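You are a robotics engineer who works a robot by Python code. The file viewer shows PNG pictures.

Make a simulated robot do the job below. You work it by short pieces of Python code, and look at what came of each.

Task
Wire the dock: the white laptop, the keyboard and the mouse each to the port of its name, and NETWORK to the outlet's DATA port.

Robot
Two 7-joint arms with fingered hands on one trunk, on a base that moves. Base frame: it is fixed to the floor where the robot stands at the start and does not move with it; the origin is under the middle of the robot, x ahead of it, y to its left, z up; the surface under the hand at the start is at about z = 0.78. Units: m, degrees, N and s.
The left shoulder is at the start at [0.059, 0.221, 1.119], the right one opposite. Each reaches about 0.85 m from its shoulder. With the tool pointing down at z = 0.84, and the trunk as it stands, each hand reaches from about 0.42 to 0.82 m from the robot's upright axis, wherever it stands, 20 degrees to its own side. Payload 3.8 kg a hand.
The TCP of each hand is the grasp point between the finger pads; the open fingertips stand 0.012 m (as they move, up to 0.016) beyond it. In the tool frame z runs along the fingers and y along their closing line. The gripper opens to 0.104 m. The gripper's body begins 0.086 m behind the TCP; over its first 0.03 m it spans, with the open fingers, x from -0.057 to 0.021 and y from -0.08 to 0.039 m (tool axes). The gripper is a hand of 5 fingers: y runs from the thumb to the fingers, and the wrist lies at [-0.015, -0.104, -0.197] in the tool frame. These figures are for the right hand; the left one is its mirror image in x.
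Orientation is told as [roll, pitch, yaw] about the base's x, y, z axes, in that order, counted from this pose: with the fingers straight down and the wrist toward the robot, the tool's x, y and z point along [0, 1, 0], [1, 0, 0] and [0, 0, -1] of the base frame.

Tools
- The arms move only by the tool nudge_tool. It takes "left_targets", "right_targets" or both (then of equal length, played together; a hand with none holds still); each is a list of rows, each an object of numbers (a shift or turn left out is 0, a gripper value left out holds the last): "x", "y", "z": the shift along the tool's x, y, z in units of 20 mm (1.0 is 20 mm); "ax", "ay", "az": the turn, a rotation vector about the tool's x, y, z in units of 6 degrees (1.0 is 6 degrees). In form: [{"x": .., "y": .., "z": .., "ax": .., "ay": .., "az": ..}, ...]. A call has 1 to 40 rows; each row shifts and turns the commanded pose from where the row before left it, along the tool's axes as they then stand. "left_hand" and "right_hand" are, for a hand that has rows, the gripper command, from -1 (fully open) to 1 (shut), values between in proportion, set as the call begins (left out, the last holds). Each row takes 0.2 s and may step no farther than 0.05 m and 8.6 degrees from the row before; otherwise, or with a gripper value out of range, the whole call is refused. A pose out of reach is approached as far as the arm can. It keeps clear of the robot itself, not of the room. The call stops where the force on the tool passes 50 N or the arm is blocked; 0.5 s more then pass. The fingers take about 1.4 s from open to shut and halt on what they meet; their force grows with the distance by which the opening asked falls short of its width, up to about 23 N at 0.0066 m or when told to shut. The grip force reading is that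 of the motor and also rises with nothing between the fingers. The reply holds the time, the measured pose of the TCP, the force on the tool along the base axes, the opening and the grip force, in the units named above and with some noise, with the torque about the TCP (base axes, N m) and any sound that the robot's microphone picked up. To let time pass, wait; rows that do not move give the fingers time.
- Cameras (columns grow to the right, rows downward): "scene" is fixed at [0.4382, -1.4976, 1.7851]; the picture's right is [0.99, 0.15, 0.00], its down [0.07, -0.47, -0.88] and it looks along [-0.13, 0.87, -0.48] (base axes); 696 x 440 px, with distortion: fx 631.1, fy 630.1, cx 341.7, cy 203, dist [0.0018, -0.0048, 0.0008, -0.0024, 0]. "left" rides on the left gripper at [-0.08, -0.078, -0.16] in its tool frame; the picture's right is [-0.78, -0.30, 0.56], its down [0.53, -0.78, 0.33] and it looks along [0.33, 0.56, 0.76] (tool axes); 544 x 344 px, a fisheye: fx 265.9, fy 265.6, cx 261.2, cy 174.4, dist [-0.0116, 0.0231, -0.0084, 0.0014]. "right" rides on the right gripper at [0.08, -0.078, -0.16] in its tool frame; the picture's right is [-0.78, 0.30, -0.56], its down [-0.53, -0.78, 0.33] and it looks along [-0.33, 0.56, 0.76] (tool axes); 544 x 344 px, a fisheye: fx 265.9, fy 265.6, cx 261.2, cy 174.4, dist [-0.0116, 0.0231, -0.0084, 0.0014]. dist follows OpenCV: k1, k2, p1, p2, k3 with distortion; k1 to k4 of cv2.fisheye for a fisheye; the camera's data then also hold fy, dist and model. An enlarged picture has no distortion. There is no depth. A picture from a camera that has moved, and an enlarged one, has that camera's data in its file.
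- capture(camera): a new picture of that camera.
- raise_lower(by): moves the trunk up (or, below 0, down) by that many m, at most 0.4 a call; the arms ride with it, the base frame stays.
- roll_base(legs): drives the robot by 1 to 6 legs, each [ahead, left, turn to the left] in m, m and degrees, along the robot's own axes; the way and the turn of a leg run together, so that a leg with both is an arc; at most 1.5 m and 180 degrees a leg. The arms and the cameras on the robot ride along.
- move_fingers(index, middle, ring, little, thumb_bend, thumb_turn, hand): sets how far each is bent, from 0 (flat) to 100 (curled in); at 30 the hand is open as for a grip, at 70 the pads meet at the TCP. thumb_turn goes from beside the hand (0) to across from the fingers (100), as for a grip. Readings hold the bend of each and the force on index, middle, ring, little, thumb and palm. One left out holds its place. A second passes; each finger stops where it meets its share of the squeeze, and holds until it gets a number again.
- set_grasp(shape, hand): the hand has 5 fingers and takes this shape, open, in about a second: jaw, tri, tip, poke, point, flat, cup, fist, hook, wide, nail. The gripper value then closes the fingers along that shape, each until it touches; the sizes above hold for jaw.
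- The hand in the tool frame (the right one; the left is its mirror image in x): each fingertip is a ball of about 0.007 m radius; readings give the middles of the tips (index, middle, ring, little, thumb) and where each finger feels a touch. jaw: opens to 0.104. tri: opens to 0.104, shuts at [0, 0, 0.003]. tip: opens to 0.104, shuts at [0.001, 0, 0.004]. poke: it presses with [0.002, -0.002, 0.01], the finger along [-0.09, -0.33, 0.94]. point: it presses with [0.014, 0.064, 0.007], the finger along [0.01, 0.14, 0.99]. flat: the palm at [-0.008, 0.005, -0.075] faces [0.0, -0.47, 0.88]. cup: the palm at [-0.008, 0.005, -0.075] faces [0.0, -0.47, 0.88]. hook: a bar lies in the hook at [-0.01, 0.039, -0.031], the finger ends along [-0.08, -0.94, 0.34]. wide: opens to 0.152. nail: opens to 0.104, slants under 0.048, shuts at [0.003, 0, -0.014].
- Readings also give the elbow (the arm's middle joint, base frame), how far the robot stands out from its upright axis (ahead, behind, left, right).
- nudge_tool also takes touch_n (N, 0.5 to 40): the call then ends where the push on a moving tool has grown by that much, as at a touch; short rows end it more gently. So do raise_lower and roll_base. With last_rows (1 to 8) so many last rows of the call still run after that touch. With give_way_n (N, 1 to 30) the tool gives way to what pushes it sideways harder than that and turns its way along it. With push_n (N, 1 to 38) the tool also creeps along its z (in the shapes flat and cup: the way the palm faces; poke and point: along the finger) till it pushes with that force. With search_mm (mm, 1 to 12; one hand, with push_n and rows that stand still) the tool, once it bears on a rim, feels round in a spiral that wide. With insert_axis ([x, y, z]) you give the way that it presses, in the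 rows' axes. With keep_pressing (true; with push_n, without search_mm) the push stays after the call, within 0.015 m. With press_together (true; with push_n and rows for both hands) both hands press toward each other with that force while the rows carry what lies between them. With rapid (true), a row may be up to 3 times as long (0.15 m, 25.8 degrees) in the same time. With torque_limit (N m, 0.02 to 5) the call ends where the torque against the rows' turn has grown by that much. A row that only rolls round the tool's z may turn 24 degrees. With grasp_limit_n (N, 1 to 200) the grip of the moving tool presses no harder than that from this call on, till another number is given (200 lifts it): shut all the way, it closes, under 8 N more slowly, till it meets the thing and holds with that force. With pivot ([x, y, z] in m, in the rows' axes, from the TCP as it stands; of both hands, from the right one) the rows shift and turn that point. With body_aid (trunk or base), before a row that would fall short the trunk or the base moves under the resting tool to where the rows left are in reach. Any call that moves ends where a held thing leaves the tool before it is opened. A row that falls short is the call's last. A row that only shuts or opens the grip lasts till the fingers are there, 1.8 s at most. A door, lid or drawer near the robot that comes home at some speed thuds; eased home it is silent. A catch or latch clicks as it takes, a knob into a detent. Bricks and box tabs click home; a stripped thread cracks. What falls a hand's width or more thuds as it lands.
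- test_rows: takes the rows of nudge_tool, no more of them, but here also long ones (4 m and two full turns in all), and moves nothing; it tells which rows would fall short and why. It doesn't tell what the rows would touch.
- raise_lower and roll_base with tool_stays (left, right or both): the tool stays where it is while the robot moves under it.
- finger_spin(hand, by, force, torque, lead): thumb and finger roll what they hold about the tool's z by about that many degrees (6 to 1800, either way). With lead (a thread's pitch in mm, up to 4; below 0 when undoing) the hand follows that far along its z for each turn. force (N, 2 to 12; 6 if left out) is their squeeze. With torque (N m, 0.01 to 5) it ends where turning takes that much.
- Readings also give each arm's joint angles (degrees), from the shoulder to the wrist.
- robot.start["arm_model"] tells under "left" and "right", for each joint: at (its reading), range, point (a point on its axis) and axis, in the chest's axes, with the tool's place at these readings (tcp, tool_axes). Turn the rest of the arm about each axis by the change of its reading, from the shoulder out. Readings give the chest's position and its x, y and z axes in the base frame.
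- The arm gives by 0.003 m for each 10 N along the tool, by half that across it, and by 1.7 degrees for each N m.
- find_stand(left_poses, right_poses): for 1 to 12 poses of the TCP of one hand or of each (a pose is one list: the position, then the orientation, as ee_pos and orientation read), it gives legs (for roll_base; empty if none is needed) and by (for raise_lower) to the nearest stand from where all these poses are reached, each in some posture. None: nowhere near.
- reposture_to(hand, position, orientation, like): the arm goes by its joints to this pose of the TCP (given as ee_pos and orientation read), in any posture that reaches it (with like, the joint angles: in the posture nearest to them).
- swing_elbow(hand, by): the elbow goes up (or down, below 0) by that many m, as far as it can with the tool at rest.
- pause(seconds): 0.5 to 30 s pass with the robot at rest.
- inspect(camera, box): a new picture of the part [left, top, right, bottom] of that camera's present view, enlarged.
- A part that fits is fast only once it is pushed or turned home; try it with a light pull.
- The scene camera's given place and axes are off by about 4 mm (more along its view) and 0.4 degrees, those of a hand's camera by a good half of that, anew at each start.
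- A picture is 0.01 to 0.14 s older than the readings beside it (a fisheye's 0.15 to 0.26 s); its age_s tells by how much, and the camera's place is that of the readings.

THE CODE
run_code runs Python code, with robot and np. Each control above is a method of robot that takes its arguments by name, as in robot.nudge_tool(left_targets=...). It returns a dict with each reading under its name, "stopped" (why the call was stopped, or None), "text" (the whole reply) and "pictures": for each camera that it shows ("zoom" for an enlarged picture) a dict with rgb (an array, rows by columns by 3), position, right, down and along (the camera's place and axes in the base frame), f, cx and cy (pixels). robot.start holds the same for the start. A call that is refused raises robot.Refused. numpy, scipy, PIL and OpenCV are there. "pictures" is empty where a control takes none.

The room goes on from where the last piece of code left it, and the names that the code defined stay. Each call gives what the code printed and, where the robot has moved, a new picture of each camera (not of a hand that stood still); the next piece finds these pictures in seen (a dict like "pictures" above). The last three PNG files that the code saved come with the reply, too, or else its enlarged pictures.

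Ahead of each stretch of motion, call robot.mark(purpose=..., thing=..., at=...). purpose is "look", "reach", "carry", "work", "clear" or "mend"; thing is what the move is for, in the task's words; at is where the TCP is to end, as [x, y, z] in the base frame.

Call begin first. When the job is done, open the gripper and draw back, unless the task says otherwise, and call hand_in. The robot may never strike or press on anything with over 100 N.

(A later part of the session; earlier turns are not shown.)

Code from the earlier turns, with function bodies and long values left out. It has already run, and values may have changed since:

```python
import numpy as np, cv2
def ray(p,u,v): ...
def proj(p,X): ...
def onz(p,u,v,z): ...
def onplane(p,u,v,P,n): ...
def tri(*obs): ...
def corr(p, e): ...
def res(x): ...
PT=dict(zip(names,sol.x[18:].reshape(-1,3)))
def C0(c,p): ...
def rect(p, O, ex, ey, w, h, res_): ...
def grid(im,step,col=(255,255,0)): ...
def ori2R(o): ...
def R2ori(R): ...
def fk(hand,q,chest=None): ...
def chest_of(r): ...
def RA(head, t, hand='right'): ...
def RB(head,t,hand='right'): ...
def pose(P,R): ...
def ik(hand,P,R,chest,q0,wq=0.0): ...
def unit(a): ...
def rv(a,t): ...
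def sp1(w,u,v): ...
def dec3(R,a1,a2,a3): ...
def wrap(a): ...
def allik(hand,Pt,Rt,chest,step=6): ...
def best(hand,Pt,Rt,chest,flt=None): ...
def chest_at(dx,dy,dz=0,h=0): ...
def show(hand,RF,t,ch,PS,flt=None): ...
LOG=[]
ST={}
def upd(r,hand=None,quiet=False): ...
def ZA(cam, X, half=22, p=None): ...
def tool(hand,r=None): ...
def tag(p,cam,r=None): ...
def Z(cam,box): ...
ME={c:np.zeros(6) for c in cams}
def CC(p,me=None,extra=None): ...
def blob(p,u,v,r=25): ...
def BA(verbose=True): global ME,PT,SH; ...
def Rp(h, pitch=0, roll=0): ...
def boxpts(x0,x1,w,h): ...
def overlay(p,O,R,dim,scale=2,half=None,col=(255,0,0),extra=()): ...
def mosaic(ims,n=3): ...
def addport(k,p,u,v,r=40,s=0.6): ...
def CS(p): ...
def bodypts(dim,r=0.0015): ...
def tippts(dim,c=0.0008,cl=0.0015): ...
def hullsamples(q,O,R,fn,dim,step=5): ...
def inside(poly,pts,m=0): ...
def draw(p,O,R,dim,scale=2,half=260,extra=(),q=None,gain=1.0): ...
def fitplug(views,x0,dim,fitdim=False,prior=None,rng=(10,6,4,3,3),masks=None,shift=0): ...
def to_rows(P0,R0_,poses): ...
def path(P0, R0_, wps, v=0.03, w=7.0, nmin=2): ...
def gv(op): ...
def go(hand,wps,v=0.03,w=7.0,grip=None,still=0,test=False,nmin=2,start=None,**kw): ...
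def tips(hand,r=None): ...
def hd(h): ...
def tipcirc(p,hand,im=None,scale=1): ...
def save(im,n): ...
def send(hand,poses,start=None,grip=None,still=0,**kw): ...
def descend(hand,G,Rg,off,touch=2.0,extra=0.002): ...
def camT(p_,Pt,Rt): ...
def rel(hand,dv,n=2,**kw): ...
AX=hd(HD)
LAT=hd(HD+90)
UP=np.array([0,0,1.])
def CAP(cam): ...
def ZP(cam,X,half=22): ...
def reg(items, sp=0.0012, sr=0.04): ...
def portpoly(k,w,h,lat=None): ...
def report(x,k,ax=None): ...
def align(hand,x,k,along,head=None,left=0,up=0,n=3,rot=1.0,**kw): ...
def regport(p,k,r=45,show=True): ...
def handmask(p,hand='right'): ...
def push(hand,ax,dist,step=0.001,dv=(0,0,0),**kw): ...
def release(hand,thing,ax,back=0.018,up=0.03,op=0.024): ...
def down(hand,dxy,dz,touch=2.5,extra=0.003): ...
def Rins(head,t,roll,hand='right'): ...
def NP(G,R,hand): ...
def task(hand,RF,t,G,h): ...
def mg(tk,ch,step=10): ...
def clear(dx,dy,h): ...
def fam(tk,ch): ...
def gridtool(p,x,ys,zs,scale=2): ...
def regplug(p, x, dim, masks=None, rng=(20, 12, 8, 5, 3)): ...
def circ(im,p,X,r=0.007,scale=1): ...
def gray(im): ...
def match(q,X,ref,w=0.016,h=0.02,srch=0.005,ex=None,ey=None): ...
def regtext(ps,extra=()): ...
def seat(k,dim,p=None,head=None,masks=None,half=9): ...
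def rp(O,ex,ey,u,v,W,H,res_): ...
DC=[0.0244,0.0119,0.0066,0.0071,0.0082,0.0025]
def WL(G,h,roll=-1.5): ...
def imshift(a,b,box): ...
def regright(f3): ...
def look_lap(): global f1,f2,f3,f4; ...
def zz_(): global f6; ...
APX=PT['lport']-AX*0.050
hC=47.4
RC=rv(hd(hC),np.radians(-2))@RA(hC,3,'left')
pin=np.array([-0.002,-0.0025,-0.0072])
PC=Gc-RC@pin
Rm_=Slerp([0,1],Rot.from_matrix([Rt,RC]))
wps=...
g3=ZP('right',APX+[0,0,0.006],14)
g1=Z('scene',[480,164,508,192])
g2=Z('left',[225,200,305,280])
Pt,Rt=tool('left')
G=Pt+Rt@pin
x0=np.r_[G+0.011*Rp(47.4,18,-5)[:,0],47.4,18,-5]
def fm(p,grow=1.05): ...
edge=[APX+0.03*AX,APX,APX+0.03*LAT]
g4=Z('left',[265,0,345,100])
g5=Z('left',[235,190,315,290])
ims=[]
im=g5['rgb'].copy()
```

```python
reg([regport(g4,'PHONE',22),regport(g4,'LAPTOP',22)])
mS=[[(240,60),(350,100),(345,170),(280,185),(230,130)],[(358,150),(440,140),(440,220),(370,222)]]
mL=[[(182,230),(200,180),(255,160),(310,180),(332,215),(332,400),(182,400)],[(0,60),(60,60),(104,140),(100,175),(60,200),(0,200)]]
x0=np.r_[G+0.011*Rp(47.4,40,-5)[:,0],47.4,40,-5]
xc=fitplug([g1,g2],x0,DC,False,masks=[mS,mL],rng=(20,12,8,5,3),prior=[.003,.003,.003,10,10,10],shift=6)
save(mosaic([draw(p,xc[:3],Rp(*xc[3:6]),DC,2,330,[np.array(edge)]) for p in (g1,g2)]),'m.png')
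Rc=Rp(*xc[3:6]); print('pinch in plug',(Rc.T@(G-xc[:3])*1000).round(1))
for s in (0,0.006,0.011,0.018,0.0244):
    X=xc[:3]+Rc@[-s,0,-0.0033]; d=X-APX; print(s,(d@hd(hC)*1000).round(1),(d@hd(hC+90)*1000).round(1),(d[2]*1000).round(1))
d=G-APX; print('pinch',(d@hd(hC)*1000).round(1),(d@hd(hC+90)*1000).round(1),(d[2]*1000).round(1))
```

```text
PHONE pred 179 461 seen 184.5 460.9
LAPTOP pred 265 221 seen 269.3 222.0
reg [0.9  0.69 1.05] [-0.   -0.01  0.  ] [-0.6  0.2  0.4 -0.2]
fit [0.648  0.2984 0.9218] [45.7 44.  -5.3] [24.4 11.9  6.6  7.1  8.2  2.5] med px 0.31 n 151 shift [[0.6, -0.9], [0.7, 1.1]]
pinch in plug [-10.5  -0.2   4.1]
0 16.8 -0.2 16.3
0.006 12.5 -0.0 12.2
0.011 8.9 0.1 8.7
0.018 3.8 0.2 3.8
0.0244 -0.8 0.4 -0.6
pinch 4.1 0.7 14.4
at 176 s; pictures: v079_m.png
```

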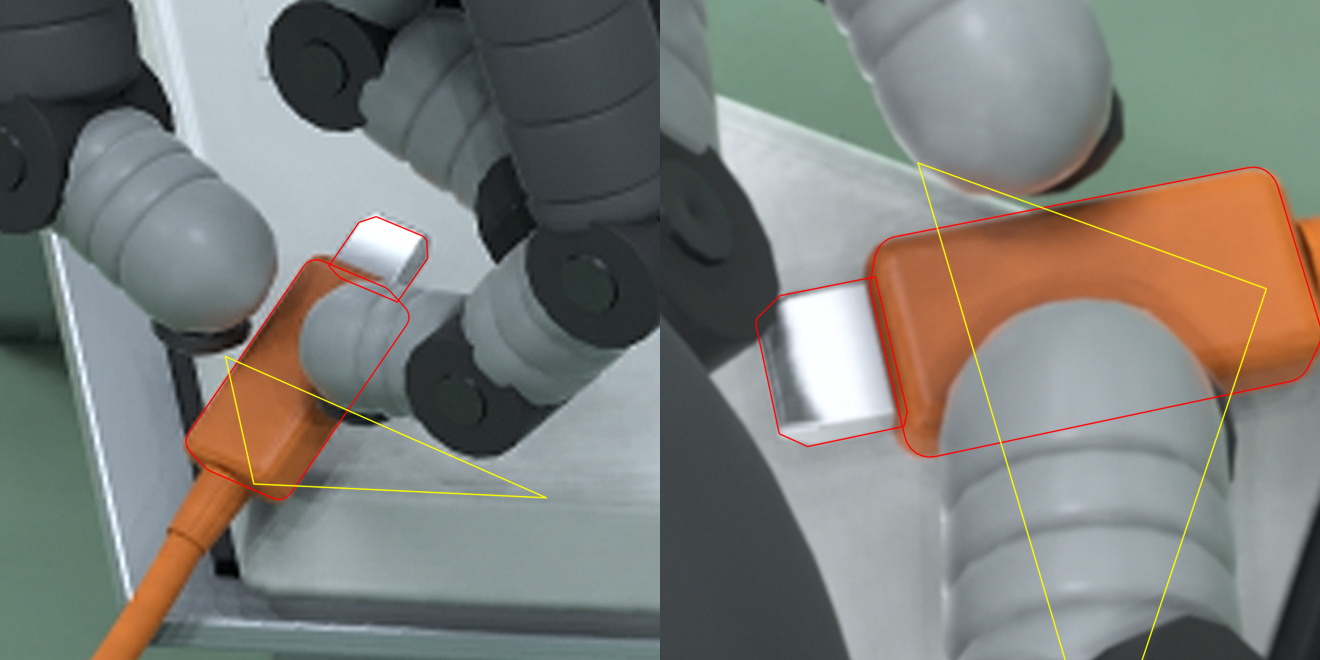

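```python
Pt,Rt=tool('left'); a_=hd(hC); l_=hd(hC+90)
wps=[(Pt+a_*0.002-UP*0.003,Rt),(Pt+a_*0.002-UP*0.006,Rt),(Pt+a_*0.0008-UP*0.0095,Rt)]
robot.mark(purpose='mend',thing='laptop cable plug',at=wps[-1][0].tolist())
r=go('left',wps,v=0.001,w=5,touch_n=2.5)
def look_c():
    global g1,g2,g4
    g1=Z('scene',[480,164,508,192]); g2=Z('left',[225,200,305,280]); g4=Z('left',[265,0,345,100])
    reg([regport(g4,'PHONE',22),regport(g4,'LAPTOP',22)])
look_c(); save(mosaic([g1['rgb'],g2['rgb']]),'m.png')
```

```text
left t 179.0 stop stopped in row 12 (left hand): the force on the tool changed by as much as was asked; the commanded pose now lies on the row's line, as far along as the tool got pos [0.6455, 0.2924, 0.9032] ori [2.9, -2.0, -42.6] F [0.0, 0.3, 2.1] T [0.0, 0.06, -0.01] open 0.0076 grip 5.0 ff [4.8, 0.0, 0.0, 0.1, 4.6, 0.0] q [99.7, 23.5, -94.3, 66.6, 108.0, -49.8, -31.0]
  rows 13 err mm [0.7 0.8 2.2] deg [-0.  0.  0.]
   ["left joints allow a turn about the tool's z of: [30.0, -140.0]", "stopped in row 12 (left hand): the force on the tool changed by as much as was asked; the commanded pose now lies on the row's line, as far along as the tool got", 'left_touch: [[-0.0011, 0.0044, -0.0085], -, -, -, [0.0003, -0.0079, -0.0081]]']
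scene [480, 164, 508, 192] 14.75 times
left [225, 200, 305, 280] 6.23 times;
left [265, 0, 345, 100] 3.96 times;
PHONE pred 176 444 seen 177.8 443.0
LAPTOP pred 263 201 seen 264.6 200.9
reg [ 0.25  0.31 -0.04] [ 0. -0.  0.] [-0.  0.  0.  0.]
at 179 s; pictures: scene, left, v080_m.png
```

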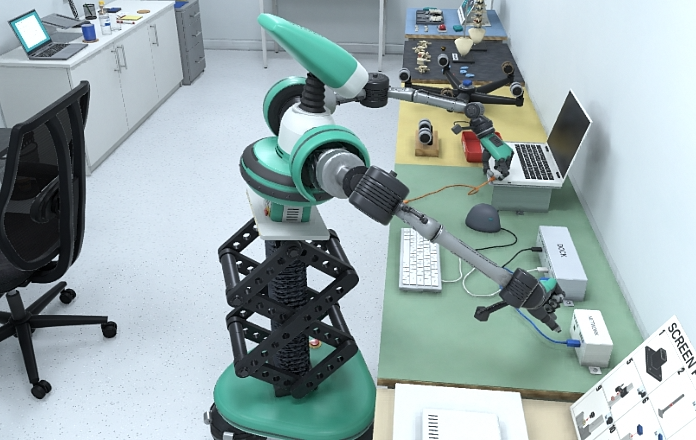

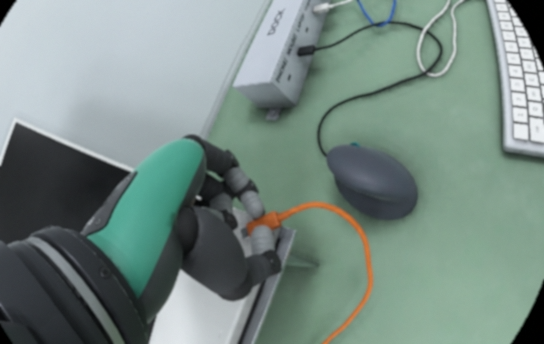

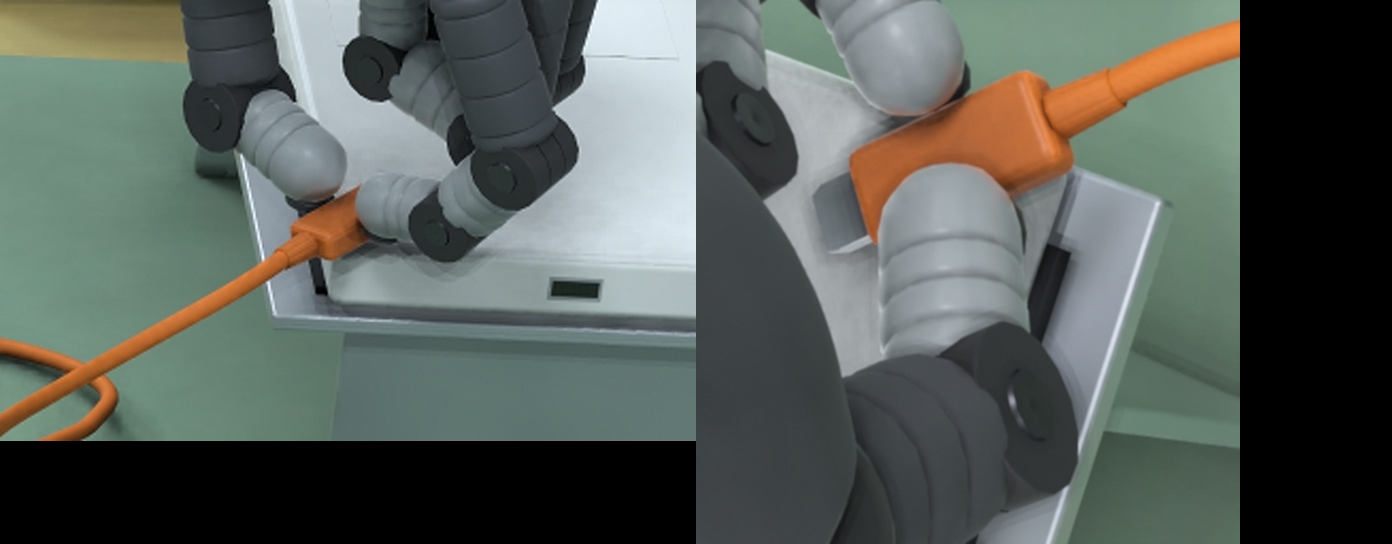

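```python
Pt,Rt=tool('left'); G=Pt+Rt@pin
mS=[[(240,100),(350,130),(348,190),(330,215),(280,215),(230,150)],[(356,170),(440,170),(440,245),(362,245)]]
mL=[[(182,230),(200,180),(255,160),(310,180),(332,215),(332,400),(182,400)],[(0,60),(60,60),(104,140),(100,175),(60,200),(0,200)],[(150,40),(280,40),(278,95),(230,118),(180,112)]]
x0=np.r_[APX+0.017*a_+UP*0.0033,47.4,0,0]
xc=fitplug([g1,g2],x0,DC,False,masks=[mS,mL],rng=(16,12,8,5,3),prior=[.003,.003,.001,10,5,5],shift=6)
save(mosaic([tipcirc(p,'left',draw(p,xc[:3],Rp(*xc[3:6]),DC,2,0,[np.array(edge)]),2)[200:800,300:1000] for p in (g1,)]+[draw(g2,xc[:3],Rp(*xc[3:6]),DC,2,330,[np.array(edge)])]),'m.png')
def where():
    Pt,Rt=tool('left'); Rc=Rp(*xc[3:6])
    for s in (0,0.0244):
        X=xc[:3]+Rc@[-s,0,-0.0033]; d=X-APX; print('bottom',s,(d@a_*1000).round(1),(d@l_*1000).round(1),(d[2]*1000).round(1))
    for nm,X in [('ball',X) for X in tips('left')[1]]+[('touch',Pt+Rt@np.array(t)) for t in ST['left_touch'] if t is not None]:
        d=X-APX; print(nm,(d@a_*1000).round(1),(d@l_*1000).round(1),(d[2]*1000).round(1))
where()
```

```text
fit [0.6518 0.2991 0.9036] [35.4 -7.  -5.6] [24.4 11.9  6.6  7.1  8.2  2.5] med px 0.6 n 92 shift [[-21.8, 1.0], [-0.3, -0.7]]
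bottom 0 17.1 -2.4 -2.7
bottom 0.0244 -6.6 2.6 0.2
ball 3.9 -10.9 14.6
ball 5.2 12.6 14.5
touch 6.8 -6.1 8.7
touch 8.2 6.2 7.9
at 179 s; pictures: v081_m.png
```

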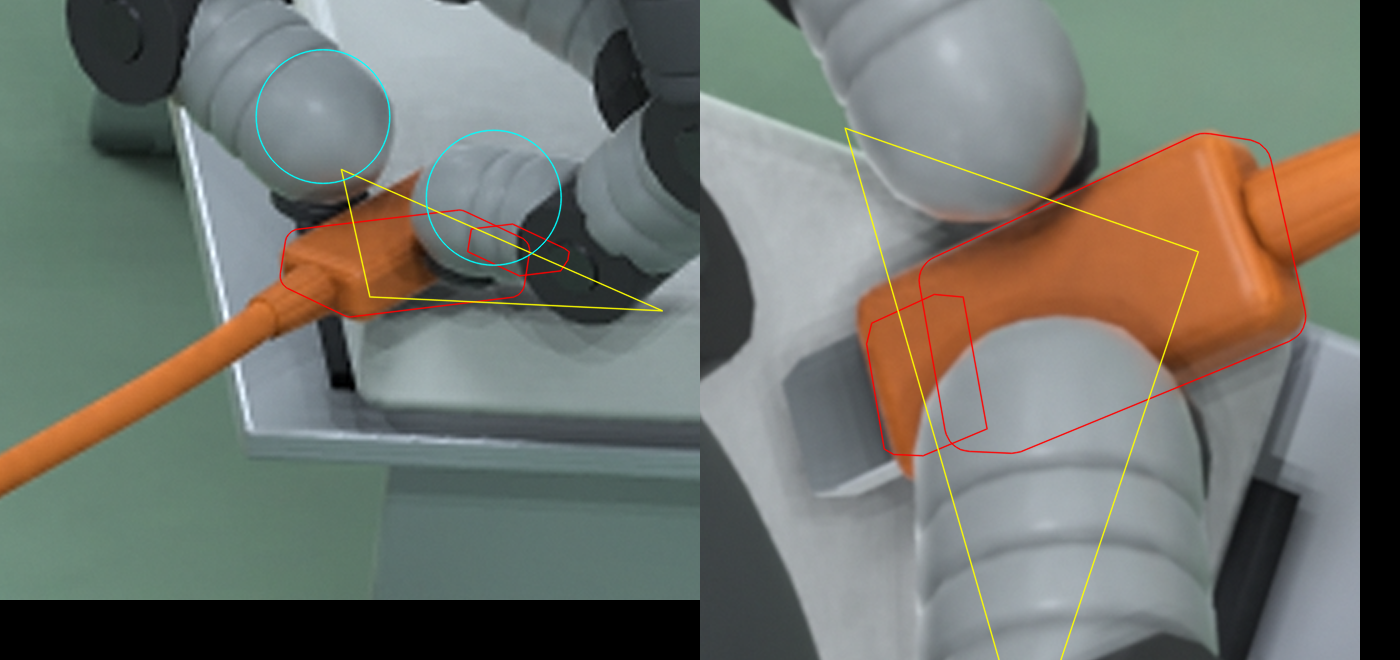

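```python
x0=np.r_[APX+0.0185*a_+UP*0.0045,46,4,-3]
xc=fitplug([g1,g2],x0,DC,False,masks=[mS,mL],rng=(8,6,5,3,3),prior=[.002,.002,.001,3,4,4],shift=2)
save(mosaic([tipcirc(p,'left',draw(p,xc[:3],Rp(*xc[3:6]),DC,2,0,[np.array(edge)]),2)[200:800,300:1000] for p in (g1,)]+[draw(g2,xc[:3],Rp(*xc[3:6]),DC,2,330,[np.array(edge)])]),'m.png')
where()
```

```text
fit [0.6505 0.3018 0.9093] [43.6  8.3 -5.7] [24.4 11.9  6.6  7.1  8.2  2.5] med px 0.56 n 115 shift [[-0.3, 1.4], [-0.7, -0.0]]
bottom 0 19.1 0.3 2.9
bottom 0.0244 -5.0 1.8 -0.6
ball 3.9 -10.9 14.6
ball 5.2 12.6 14.5
touch 6.8 -6.1 8.7
touch 8.2 6.2 7.9
at 179 s; pictures: v082_m.png
```

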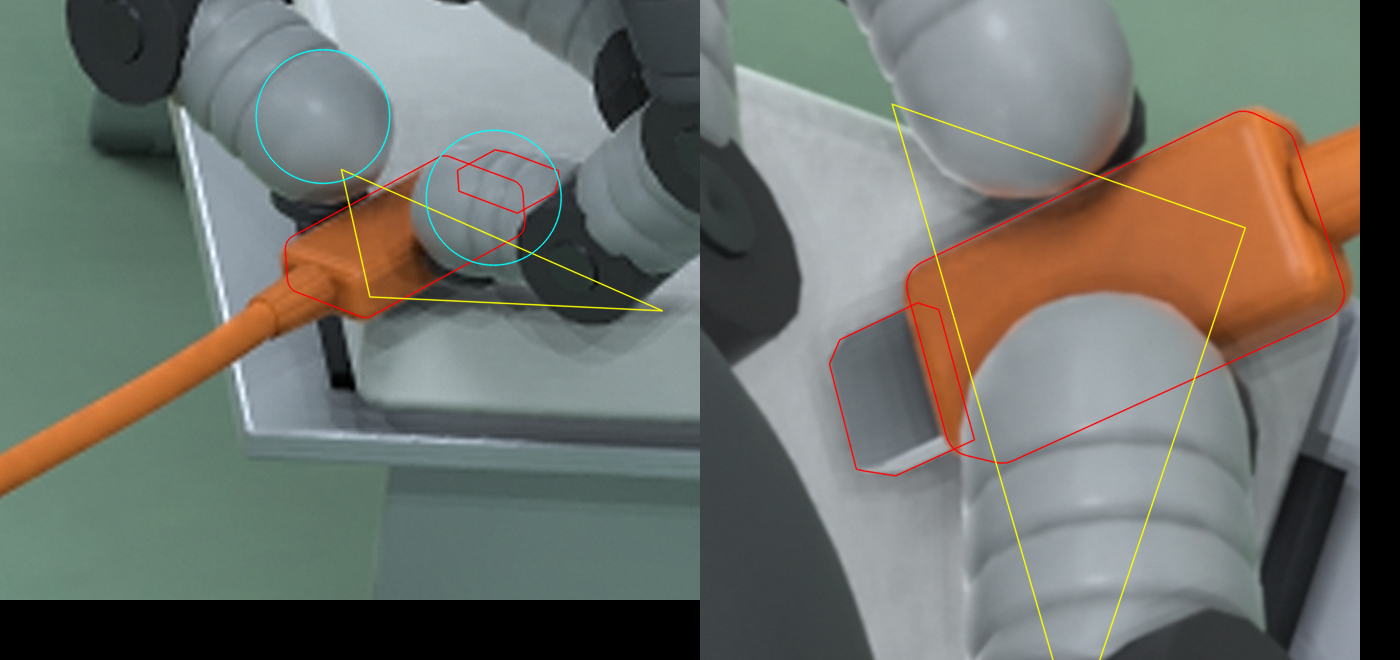

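```python
Pt,Rt=tool('left'); Pc0=Pt.copy()
T=Pt-a_*0.0012-UP*0.0095
robot.mark(purpose='mend',thing='laptop cable plug',at=T.tolist())
poses=[(Pt-a_*0.0012*min(1,(i+1)/4)-UP*0.0095*(i+1)/14,Rt) for i in range(14)]
r=send('left',poses,grasp_limit_n=1.5,touch_n=6)
look_c(); save(mosaic([g1['rgb'],g2['rgb']]),'m.png'); where()
```

```text
left t 181.3 stop stopped in row 9 (left hand): the force on the tool changed by as much as was asked; the commanded pose now lies on the row's line, as far along as the tool got pos [0.6459, 0.2921, 0.9028] ori [2.9, -2.0, -42.6] F [-0.4, -0.8, 1.4] T [-0.03, 0.01, 0.03] open 0.0072 grip 1.0 ff [1.7, 0.1, 0.0, 0.1, 2.3, 0.1] q [99.5, 23.4, -94.1, 66.5, 107.9, -49.9, -31.1]
  rows 14 err mm [1.2 0.6 9.1] deg [0. 0. 0.]
   ["stopped in row 9 (left hand): the force on the tool changed by as much as was asked; the commanded pose now lies on the row's line, as far along as the tool got", 'left_touch: [[-0.002, 0.0052, -0.0087], -, -, -, [-0.0021, -0.0086, -0.0093]]']
scene [480, 164, 508, 192] 14.75 times
left [225, 200, 305, 280] 6.23 times;
left [265, 0, 345, 100] 3.96 times;
PHONE pred 176 444 seen 177.7 443.1
LAPTOP pred 263 201 seen 264.5 200.7
reg [ 0.25  0.34 -0.1 ] [ 0. -0.  0.] [-0.  0. -0.  0.]
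bottom 0 19.1 0.3 2.9
bottom 0.0244 -5.0 1.8 -0.6
ball 4.2 -11.4 14.0
ball 5.2 12.1 14.1
touch 6.0 -7.4 8.4
touch 5.8 6.4 8.6
at 181 s; pictures: scene, v083_m.png
```

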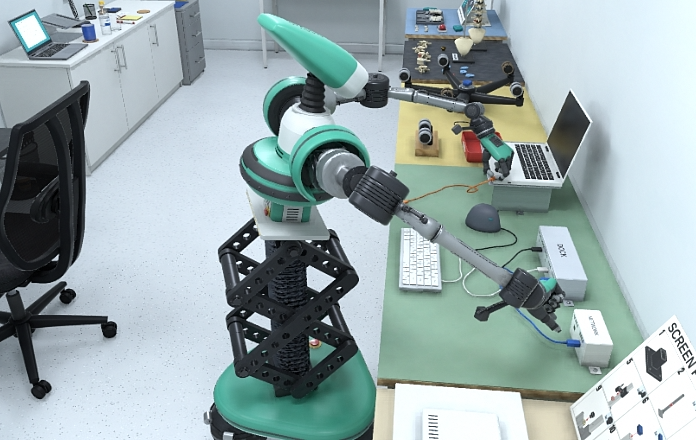

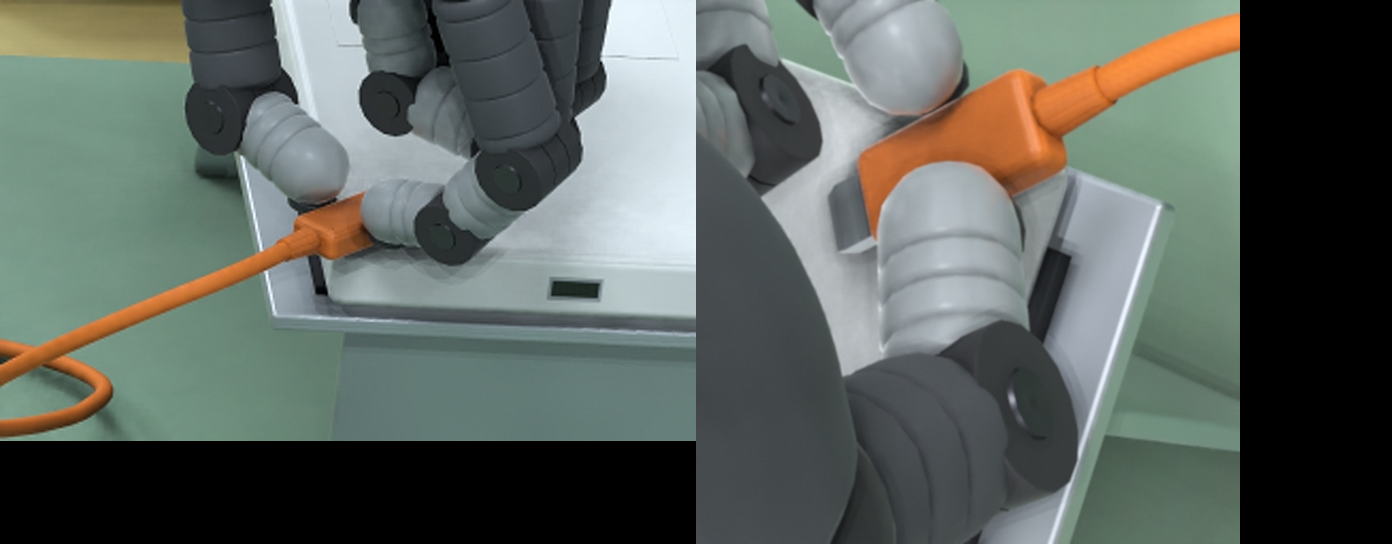

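```python
last=None
for r in LOG:
    for h in ('right','left'):
        if r.get(h+'_opening') is None: continue
        if r[h+'_opening']<0.03 and r.get(h+'_gripper_force',0)>0.5:
            f=np.array(r[h+'_fingertips']); key=(h,r[h+'_opening'])
            if key!=last: print(r.get('time_s'),h,r[h+'_shape'],r[h+'_opening'],r[h+'_gripper_force'],'dist',(np.linalg.norm(f[0]-f[4])*1000).round(1),'z',f[0][2],f[4][2],r.get(h+'_finger forces')[0::4],[t for t in (r.get(h+'_touch') or []) if t])
            last=key
print(ST['left_fingertips'],ST['left_bend'])
a1=Z('scene',[486,172,502,184]); a2=Z('left',[245,200,285,240])
save(mosaic([a1['rgb'],a2['rgb']]),'m.png')
```

```text
27.2 right tip 0.0109 11.8 dist 24.9 z 0.0034 0.0029 [13.8, 9.7] [[0.0014, 0.0097, 0.0069], [-0.0003, -0.0085, 0.0034]]
29.6 right tip 0.0088 5.8 dist 26.9 z 0.0054 0.0024 [5.4, 5.6] [[0.0005, 0.0081, 0.0048], [-0.0002, -0.0083, 0.0023]]
30.8 right tip 0.0093 8.5 dist 26.3 z 0.005 0.0028 [8.1, 8.2] [[0.0003, 0.0077, 0.0042], [0.0005, -0.0079, 0.0028]]
35.1 right tip 0.0092 18.0 dist 23.8 z 0.0036 0.0034 [18.4, 18.6] [[0.0012, 0.0075, 0.0036], [0.0012, -0.009, 0.0027]]
38.0 right tip 0.0099 17.7 dist 24.9 z 0.0036 0.0037 [19.8, 20.2] [[0.0002, 0.0067, 0.0041], [0.0019, -0.009, 0.0031]]
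39.8 right tip 0.0102 18.3 dist 24.5 z 0.0044 0.002 [18.7, 18.6] [[0.0007, 0.0082, 0.0039], [-0.0002, -0.0082, 0.0028]]
41.3 right tip 0.0087 16.2 dist 25.4 z 0.0058 0.0027 [14.4, 14.2] [[0.0001, 0.0086, 0.0041], [0.0006, -0.008, 0.0037]]
51.7 right tip 0.007 18.2 dist 23.6 z 0.0058 0.004 [14.4, 9.3] [[0.0032, 0.0095, 0.0084], [0.0016, -0.0071, 0.003]]
55.9 right tip 0.008 8.3 dist 23.6 z 0.0058 0.0026 [9.0, 9.0] [[0.0011, 0.0062, 0.004], [0.0001, -0.008, 0.0028]]
57.0 right tip 0.0071 7.9 dist 23.6 z 0.0058 0.0026 [8.3, 8.2] [[0.0003, 0.0067, 0.0046], [0.001, -0.0077, 0.0033]]
61.5 right tip 0.0061 17.8 dist 23.1 z 0.0058 0.0032 [18.3, 19.7] [[0.0006, 0.0074, 0.005], [0.0003, -0.008, 0.0026]]
63.0 right tip 0.0059 17.8 dist 22.6 z 0.0058 0.0034 [17.1, 19.0] [[0.0002, 0.0067, 0.0044], [-0.0004, -0.0084, 0.0025]]
73.2 right tip 0.01 18.3 dist 24.0 z 0.0038 0.0032 [13.9, 9.6] [[0.0011, 0.0106, 0.0065], [0.001, -0.0074, 0.004]]
74.3 right tip 0.0001 8.4 dist 11.3 z 0.0043 0.0034 [0.1, 0.0] []
77.2 right nail 0.0292 3.8 dist 43.0 z -0.0135 -0.0156 [0.0, 0.1] []
89.5 right nail 0.0123 5.3 dist 26.8 z -0.0132 -0.0158 [7.1, 4.2] [[0.0039, 0.0113, -0.0103], [0.0023, -0.0089, -0.0129]]
90.7 right nail 0.0113 4.8 dist 27.5 z -0.0131 -0.0147 [5.1, 5.1] [[0.002, 0.0071, -0.0116], [0.0021, -0.0093, -0.0127]]
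94.5 right nail 0.0112 5.1 dist 27.5 z -0.0131 -0.0147 [5.8, 5.8] [[0.0006, 0.0075, -0.0112], [0.0026, -0.0092, -0.0125]]
98.9 right nail 0.0113 5.2 dist 28.0 z -0.0139 -0.0157 [5.4, 5.1] [[0.0023, 0.0066, -0.0134], [0.0014, -0.0091, -0.0144]]
102.1 right nail 0.0104 13.2 dist 26.8 z -0.0139 -0.0149 [12.2, 11.9] [[0.0022, 0.0066, -0.0118], [0.0006, -0.0098, -0.015]]
103.9 right nail 0.0099 13.0 dist 25.2 z -0.0139 -0.0148 [11.3, 13.8] [[0.0022, 0.006, -0.0117], [0.0052, -0.0104, -0.0125]]
114.1 right tip 0.0111 5.9 dist 23.3 z 0.0046 0.0024 [12.7, 9.3] [[0.0026, 0.0072, 0.006], [-0.0003, -0.0079, 0.0025]]
117.7 right tip 0.0092 5.6 dist 24.5 z 0.0038 0.0037 [5.5, 5.2] [[0.0009, 0.0076, 0.0037], [0.0005, -0.0067, 0.0027]]
126.7 right tip 0.0083 5.7 dist 24.0 z 0.0038 0.0037 [5.3, 5.2] [[0.0016, 0.0078, 0.0042], [0.0002, -0.007, 0.0042]]
128.4 right tip 0.0094 6.2 dist 24.8 z 0.0038 0.0025 [6.2, 6.0] [[0.0012, 0.0076, 0.0045], [-0.0004, -0.0074, 0.0033]]
132.7 right tip 0.009 13.5 dist 24.3 z 0.0052 0.0024 [14.1, 15.4] [[0.0025, 0.0084, 0.0046], [-0.0004, -0.0054, 0.0027]]
138.2 right tip 0.0101 18.0 dist 23.7 z 0.0042 0.0016 [15.2, 17.0] [[0.0008, 0.0065, 0.0029], [-0.0001, -0.0067, 0.0036]]
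141.1 right tip 0.0107 18.4 dist 23.3 z 0.0045 0.0019 [16.6, 18.7] [[0.003, 0.0065, 0.0042], [0.0002, -0.0069, 0.0029]]
142.3 right tip 0.0105 18.1 dist 23.6 z 0.004 0.0017 [15.0, 16.8] [[0.0031, 0.0074, 0.0028], [0.0003, -0.0067, 0.0033]]
157.0 left nail 0.0101 4.8 dist 22.9 z -0.0145 -0.0162 [7.4, 5.5] [[-0.0028, 0.0094, -0.0098], [-0.0021, -0.0076, -0.0125]]
158.2 left nail 0.0094 4.8 dist 23.5 z -0.0138 -0.0162 [3.7, 3.9] [[-0.0029, 0.0057, -0.0118], [-0.0023, -0.0068, -0.0143]]
165.6 left nail 0.0093 5.3 dist 24.7 z -0.0138 -0.016 [3.8, 3.8] [[-0.0009, 0.0049, -0.0107], [-0.0014, -0.007, -0.0134]]
168.9 left nail 0.0083 4.7 dist 23.2 z -0.0141 -0.0151 [4.8, 4.2] [[-0.0007, 0.005, -0.0102], [-0.0029, -0.0085, -0.0115]]
169.8 left nail 0.0077 5.5 dist 23.9 z -0.0141 -0.0145 [3.6, 4.2] [[-0.0012, 0.0038, -0.0096], [-0.0013, -0.0083, -0.0112]]
171.1 left nail 0.0075 4.7 dist 22.3 z -0.0145 -0.0148 [3.7, 3.9] [[0.0001, 0.0045, -0.0082], [-0.0007, -0.0077, -0.0098]]
172.7 left nail 0.0071 5.1 dist 21.9 z -0.0145 -0.0139 [3.9, 3.9] [[0.001, 0.0034, -0.0072], [0.0011, -0.0086, -0.0072]]
175.9 left nail 0.0076 4.8 dist 24.8 z -0.0139 -0.0151 [3.6, 3.5] [[0.0013, 0.0043, -0.0081], [0.001, -0.0081, -0.0074]]
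181.3 left nail 0.0072 1.0 dist 23.5 z -0.0142 -0.0151 [1.7, 2.3] [[-0.002, 0.0052, -0.0087], [-0.0021, -0.0086, -0.0093]]
[[-0.0035, 0.0094, -0.0142], [0.0076, -0.0038, -0.051], [0.0255, -0.0063, -0.0579], [0.0357, -0.0082, -0.0654], [-0.0024, -0.0141, -0.0151]] [75.0, 95.0, 97.0, 98.0, 50.0, 100.0]
scene [486, 172, 502, 184] 14.75 times
left [245, 200, 285, 240] 7.63 times;
at 181 s; pictures: v084_m.png
```

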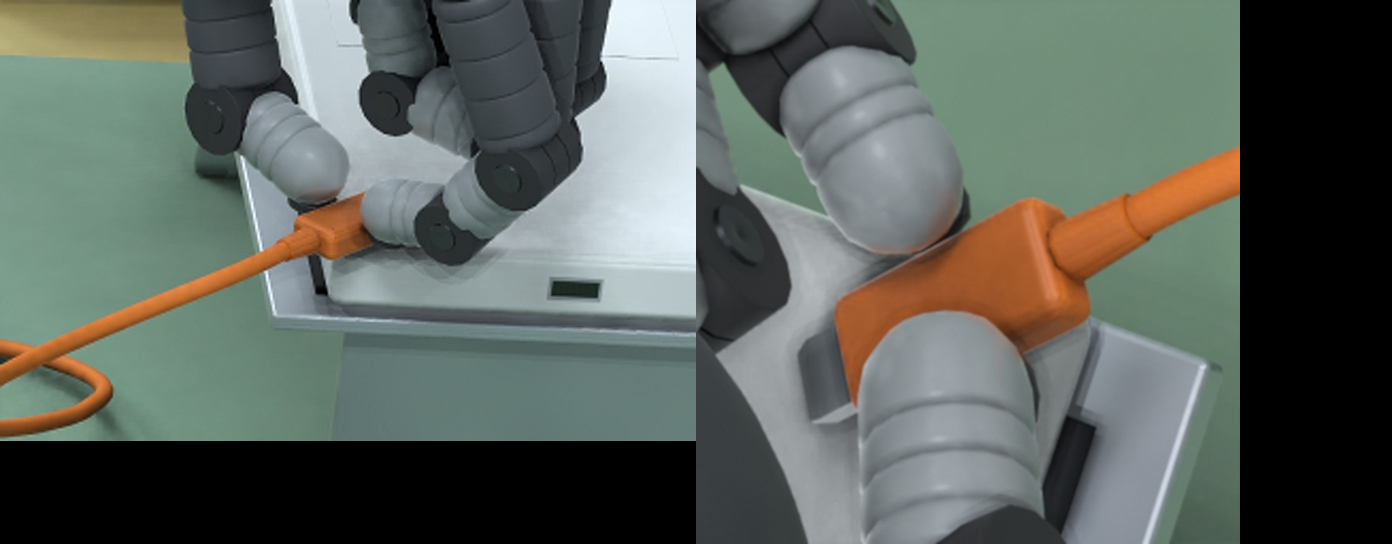

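```python
Pt,Rt=tool('left'); Pc1=Pt.copy()
robot.mark(purpose='mend',thing='laptop cable plug',at=(Pt-a_*0.0015-UP*0.0075).tolist())
r=rel('left',-a_*0.001-UP*0.003,2)
r=rel('left',-a_*0.0008-UP*0.005,4,grip=gv(0.0106),touch_n=7)
print(((tool('left')[0]-Pc1)*1000).round(1))
look_c(); save(mosaic([g1['rgb'],g2['rgb']]),'m.png'); where()
```

```text
left t 181.9 stop None pos [0.6456, 0.2919, 0.9019] ori [2.9, -2.2, -42.7] F [0.0, 1.7, 6.0] T [0.01, 0.02, 0.0] open 0.0074 grip 1.4 ff [3.1, 0.1, 0.1, 0.0, 5.5, 0.0] q [99.5, 23.5, -94.1, 67.0, 107.6, -49.6, -30.6]
  rows 2 err mm [0.4 0.5 2.1] deg [-0.14 -0.15 -0.1 ]
   ['left_touch: [[-0.0005, 0.0052, -0.0101], -, -, -, [-0.003, -0.0078, -0.0086]]']
left t 183.1 stop None pos [0.6446, 0.2907, 0.8932] ori [3.0, -2.1, -42.7] F [0.7, -0.6, 0.3] T [0.03, -0.04, 0.0] open 0.0112 grip 0.1 ff [0.7, 0.1, 0.1, 0.0, 0.5, 0.0] q [98.8, 23.5, -94.3, 67.0, 107.2, -49.0, -30.7]
  rows 4 err mm [-0.5 -0.6 -3.7] deg [0.14 0.01 0.  ]
   ['left_touch: [[-0.0026, 0.0048, -0.0131], -, -, -, [-0.0022, -0.0076, -0.0157]]']
[-1.3 -1.4 -9.6]
scene [480, 164, 508, 192] 14.75 times
left [225, 200, 305, 280] 6.23 times;
left [265, 0, 345, 100] 3.96 times;
PHONE pred 149 429 seen 160.3 434.0
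LAPTOP pred 239 183 seen 249.0 188.6
reg [2.33 0.02 2.78] [-0.01 -0.02  0.01] [-0.5 -0.  -0.1 -0.2]
bottom 0 19.1 0.3 2.9
bottom 0.0244 -5.0 1.8 -0.6
ball 2.6 -13.5 3.1
ball 3.2 12.8 5.2
touch 3.2 -6.8 3.2
touch 3.5 5.7 5.4
at 183 s; pictures: scene, left, v085_m.png
```

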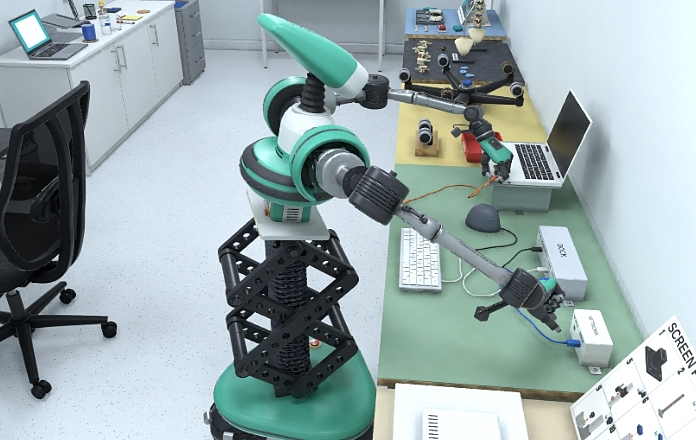

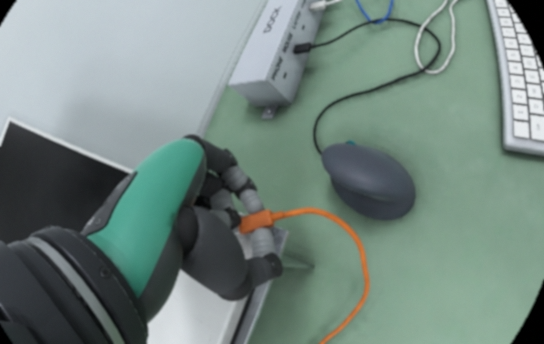

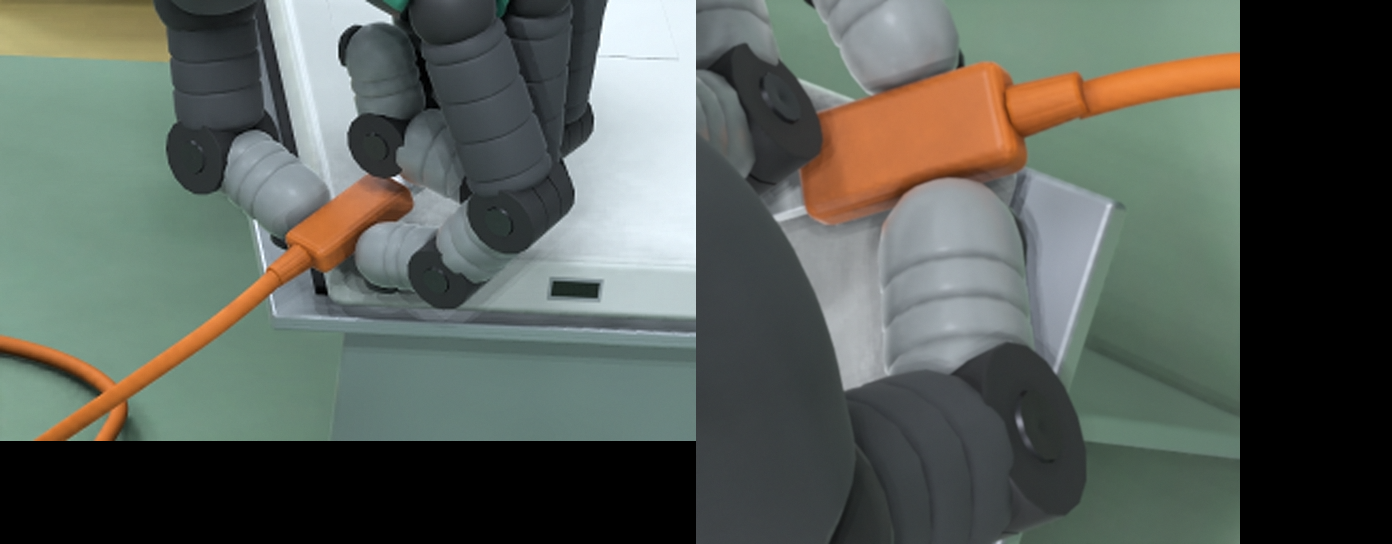

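```python
mS=[[(356,222),(440,215),(440,295),(356,295)],[(345,110),(470,100),(470,200),(400,180),(350,175)]]
mL=[[(182,240),(200,195),(255,176),(310,195),(332,235),(332,400),(182,400)],[(0,40),(60,40),(128,110),(126,150),(100,175),(105,240),(0,240)]]
x0=np.r_[APX+0.017*a_+UP*0.009,46,18,0]
xc=fitplug([g1,g2],x0,DC,False,masks=[mS,mL],rng=(20,14,8,6,5,3,3),prior=[.003,.003,.003,4,10,8],shift=3)
save(mosaic([tipcirc(p,'left',draw(p,xc[:3],Rp(*xc[3:6]),DC,2,0,[np.array(edge)]),2)[200:800,300:1000] for p in (g1,)]+[draw(g2,xc[:3],Rp(*xc[3:6]),DC,2,330,[np.array(edge)])]),'m.png')
where(); Rc=Rp(*xc[3:6])
for X in tips('left')[1]: print('ball in plug',(Rc.T@(X-xc[:3])*1000).round(1))
for u,v in ((298,208),(389,255)):
    for s in (-1,1):
        X=onplane(CS(g1),u,v,xc[:3]+Rc[:,1]*s*0.0128,Rc[:,1]); print((u,v),s,(Rc.T@(X-xc[:3])*1000).round(1))
```

```text
fit [0.6499 0.2983 0.9127] [40.1 20.9 -4.5] [24.4 11.9  6.6  7.1  8.2  2.5] med px 0.24 n 128 shift [[0.7, 0.2], [0.2, 0.1]]
bottom 0 16.8 -1.7 6.5
bottom 0.0244 -5.8 1.2 -2.2
ball 2.6 -13.5 3.1
ball 3.2 12.8 5.2
touch 3.2 -6.8 3.2
touch 3.5 5.7 5.4
ball in plug [-12.9 -13.6  -3. ]
ball in plug [-14.8  12.2   2. ]
(298, 208) -1 [-32.3 -12.8  22.3]
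(298, 208) 1 [-15.1  12.8  -0.2]
(389, 255) -1 [-14.  -12.8  -2.9]
(389, 255) 1 [  3.6  12.8 -25.9]
at 183 s; pictures: v086_m.png
```

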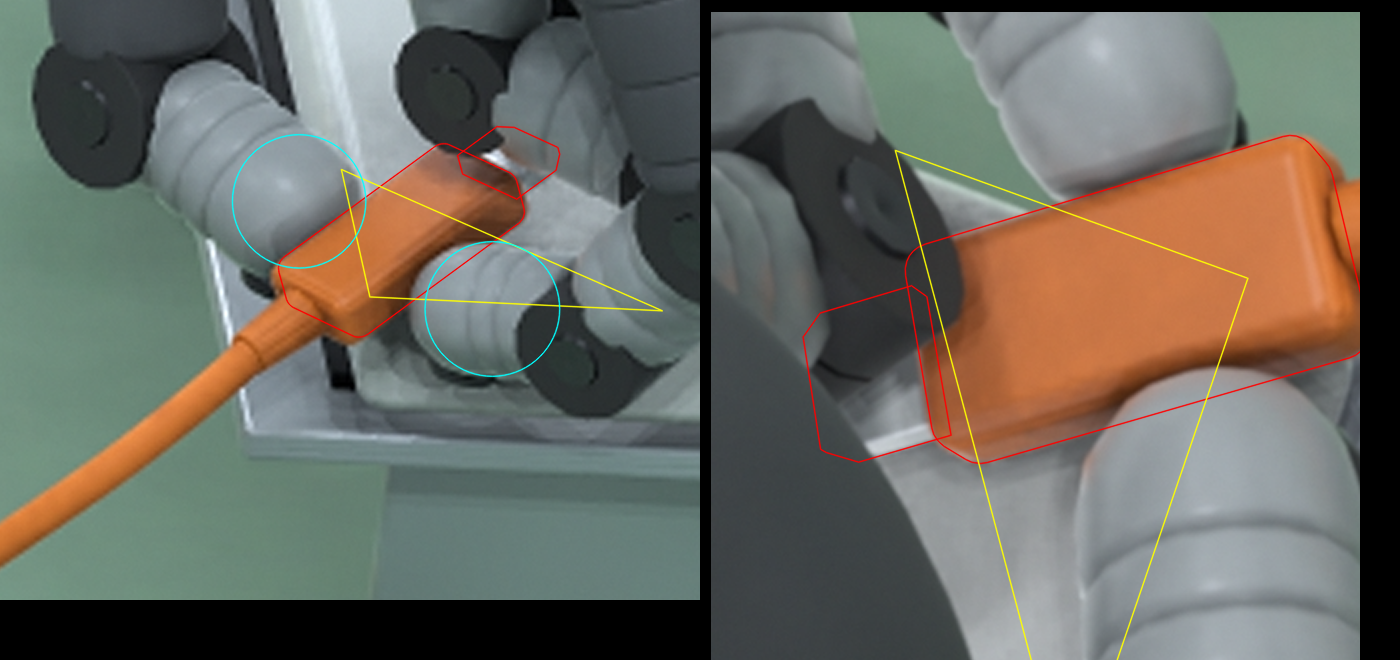

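```python
robot.mark(purpose='mend',thing='laptop cable plug',at=tool('left')[0].tolist())
r=send('left',[],grip=1.0,still=3,grasp_limit_n=13)
look_c()
xc=fitplug([g1,g2],xc[:6],DC,False,masks=[mS,mL],rng=(16,12,8,6,5,3,3),prior=[.003,.003,.003,4,10,8],shift=3)
save(mosaic([tipcirc(p,'left',draw(p,xc[:3],Rp(*xc[3:6]),DC,2,0,[np.array(edge)]),2)[200:800,300:1000] for p in (g1,)]+[draw(g2,xc[:3],Rp(*xc[3:6]),DC,2,330,[np.array(edge)])]),'m.png')
where(); Rc=Rp(*xc[3:6])
for X in tips('left')[1]: print('ball in plug',(Rc.T@(X-xc[:3])*1000).round(1))
print(ST['left_fingertips'],ST['left_bend'])
```

```text
left t 184.2 stop None pos [0.6444, 0.2911, 0.8931] ori [3.0, -2.1, -42.7] F [-1.1, 0.2, -0.3] T [0.02, -0.03, 0.0] open 0.0074 grip 12.9 ff [10.1, 0.1, 0.0, 0.0, 11.8, 0.1] q [98.8, 23.6, -94.3, 67.1, 107.2, -49.0, -30.7]
   ['left_mean force: [-0.81, 0.1, 0.21]', 'left_touch: [[-0.0036, 0.0047, -0.0138], -, -, -, [-0.0025, -0.0068, -0.0137]]']
scene [480, 164, 508, 192] 14.75 times
left [225, 200, 305, 280] 6.23 times;
left [265, 0, 345, 100] 3.96 times;
PHONE pred 150 428 seen 158.7 431.8
LAPTOP pred 239 183 seen 247.6 186.0
reg [2.03 0.04 1.94] [-0.01 -0.02  0.01] [-0.4 -0.2  0.   0.1]
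fit [0.6488 0.2976 0.9137] [39.1 24.4 -4.7] [24.4 11.9  6.6  7.1  8.2  2.5] med px 0.47 n 123 shift [[0.8, 0.6], [0.2, 0.2]]
bottom 0 15.7 -1.4 7.6
bottom 0.0244 -6.2 1.8 -2.5
ball 0.6 -10.5 4.1
ball 3.9 11.7 5.5
touch 2.3 -6.3 3.7
touch 3.4 5.2 3.3
ball in plug [-13.9 -11.3  -1.8]
ball in plug [-13.3  10.9   1.2]
[[-0.0053, 0.0089, -0.0141], [0.0086, -0.0036, -0.0528], [0.0253, -0.0068, -0.0614], [0.0355, -0.0081, -0.0671], [-0.0019, -0.0132, -0.0161]] [75.0, 97.0, 99.0, 100.0, 50.0, 100.0]
at 184 s; pictures: scene, left, v087_m.png
```

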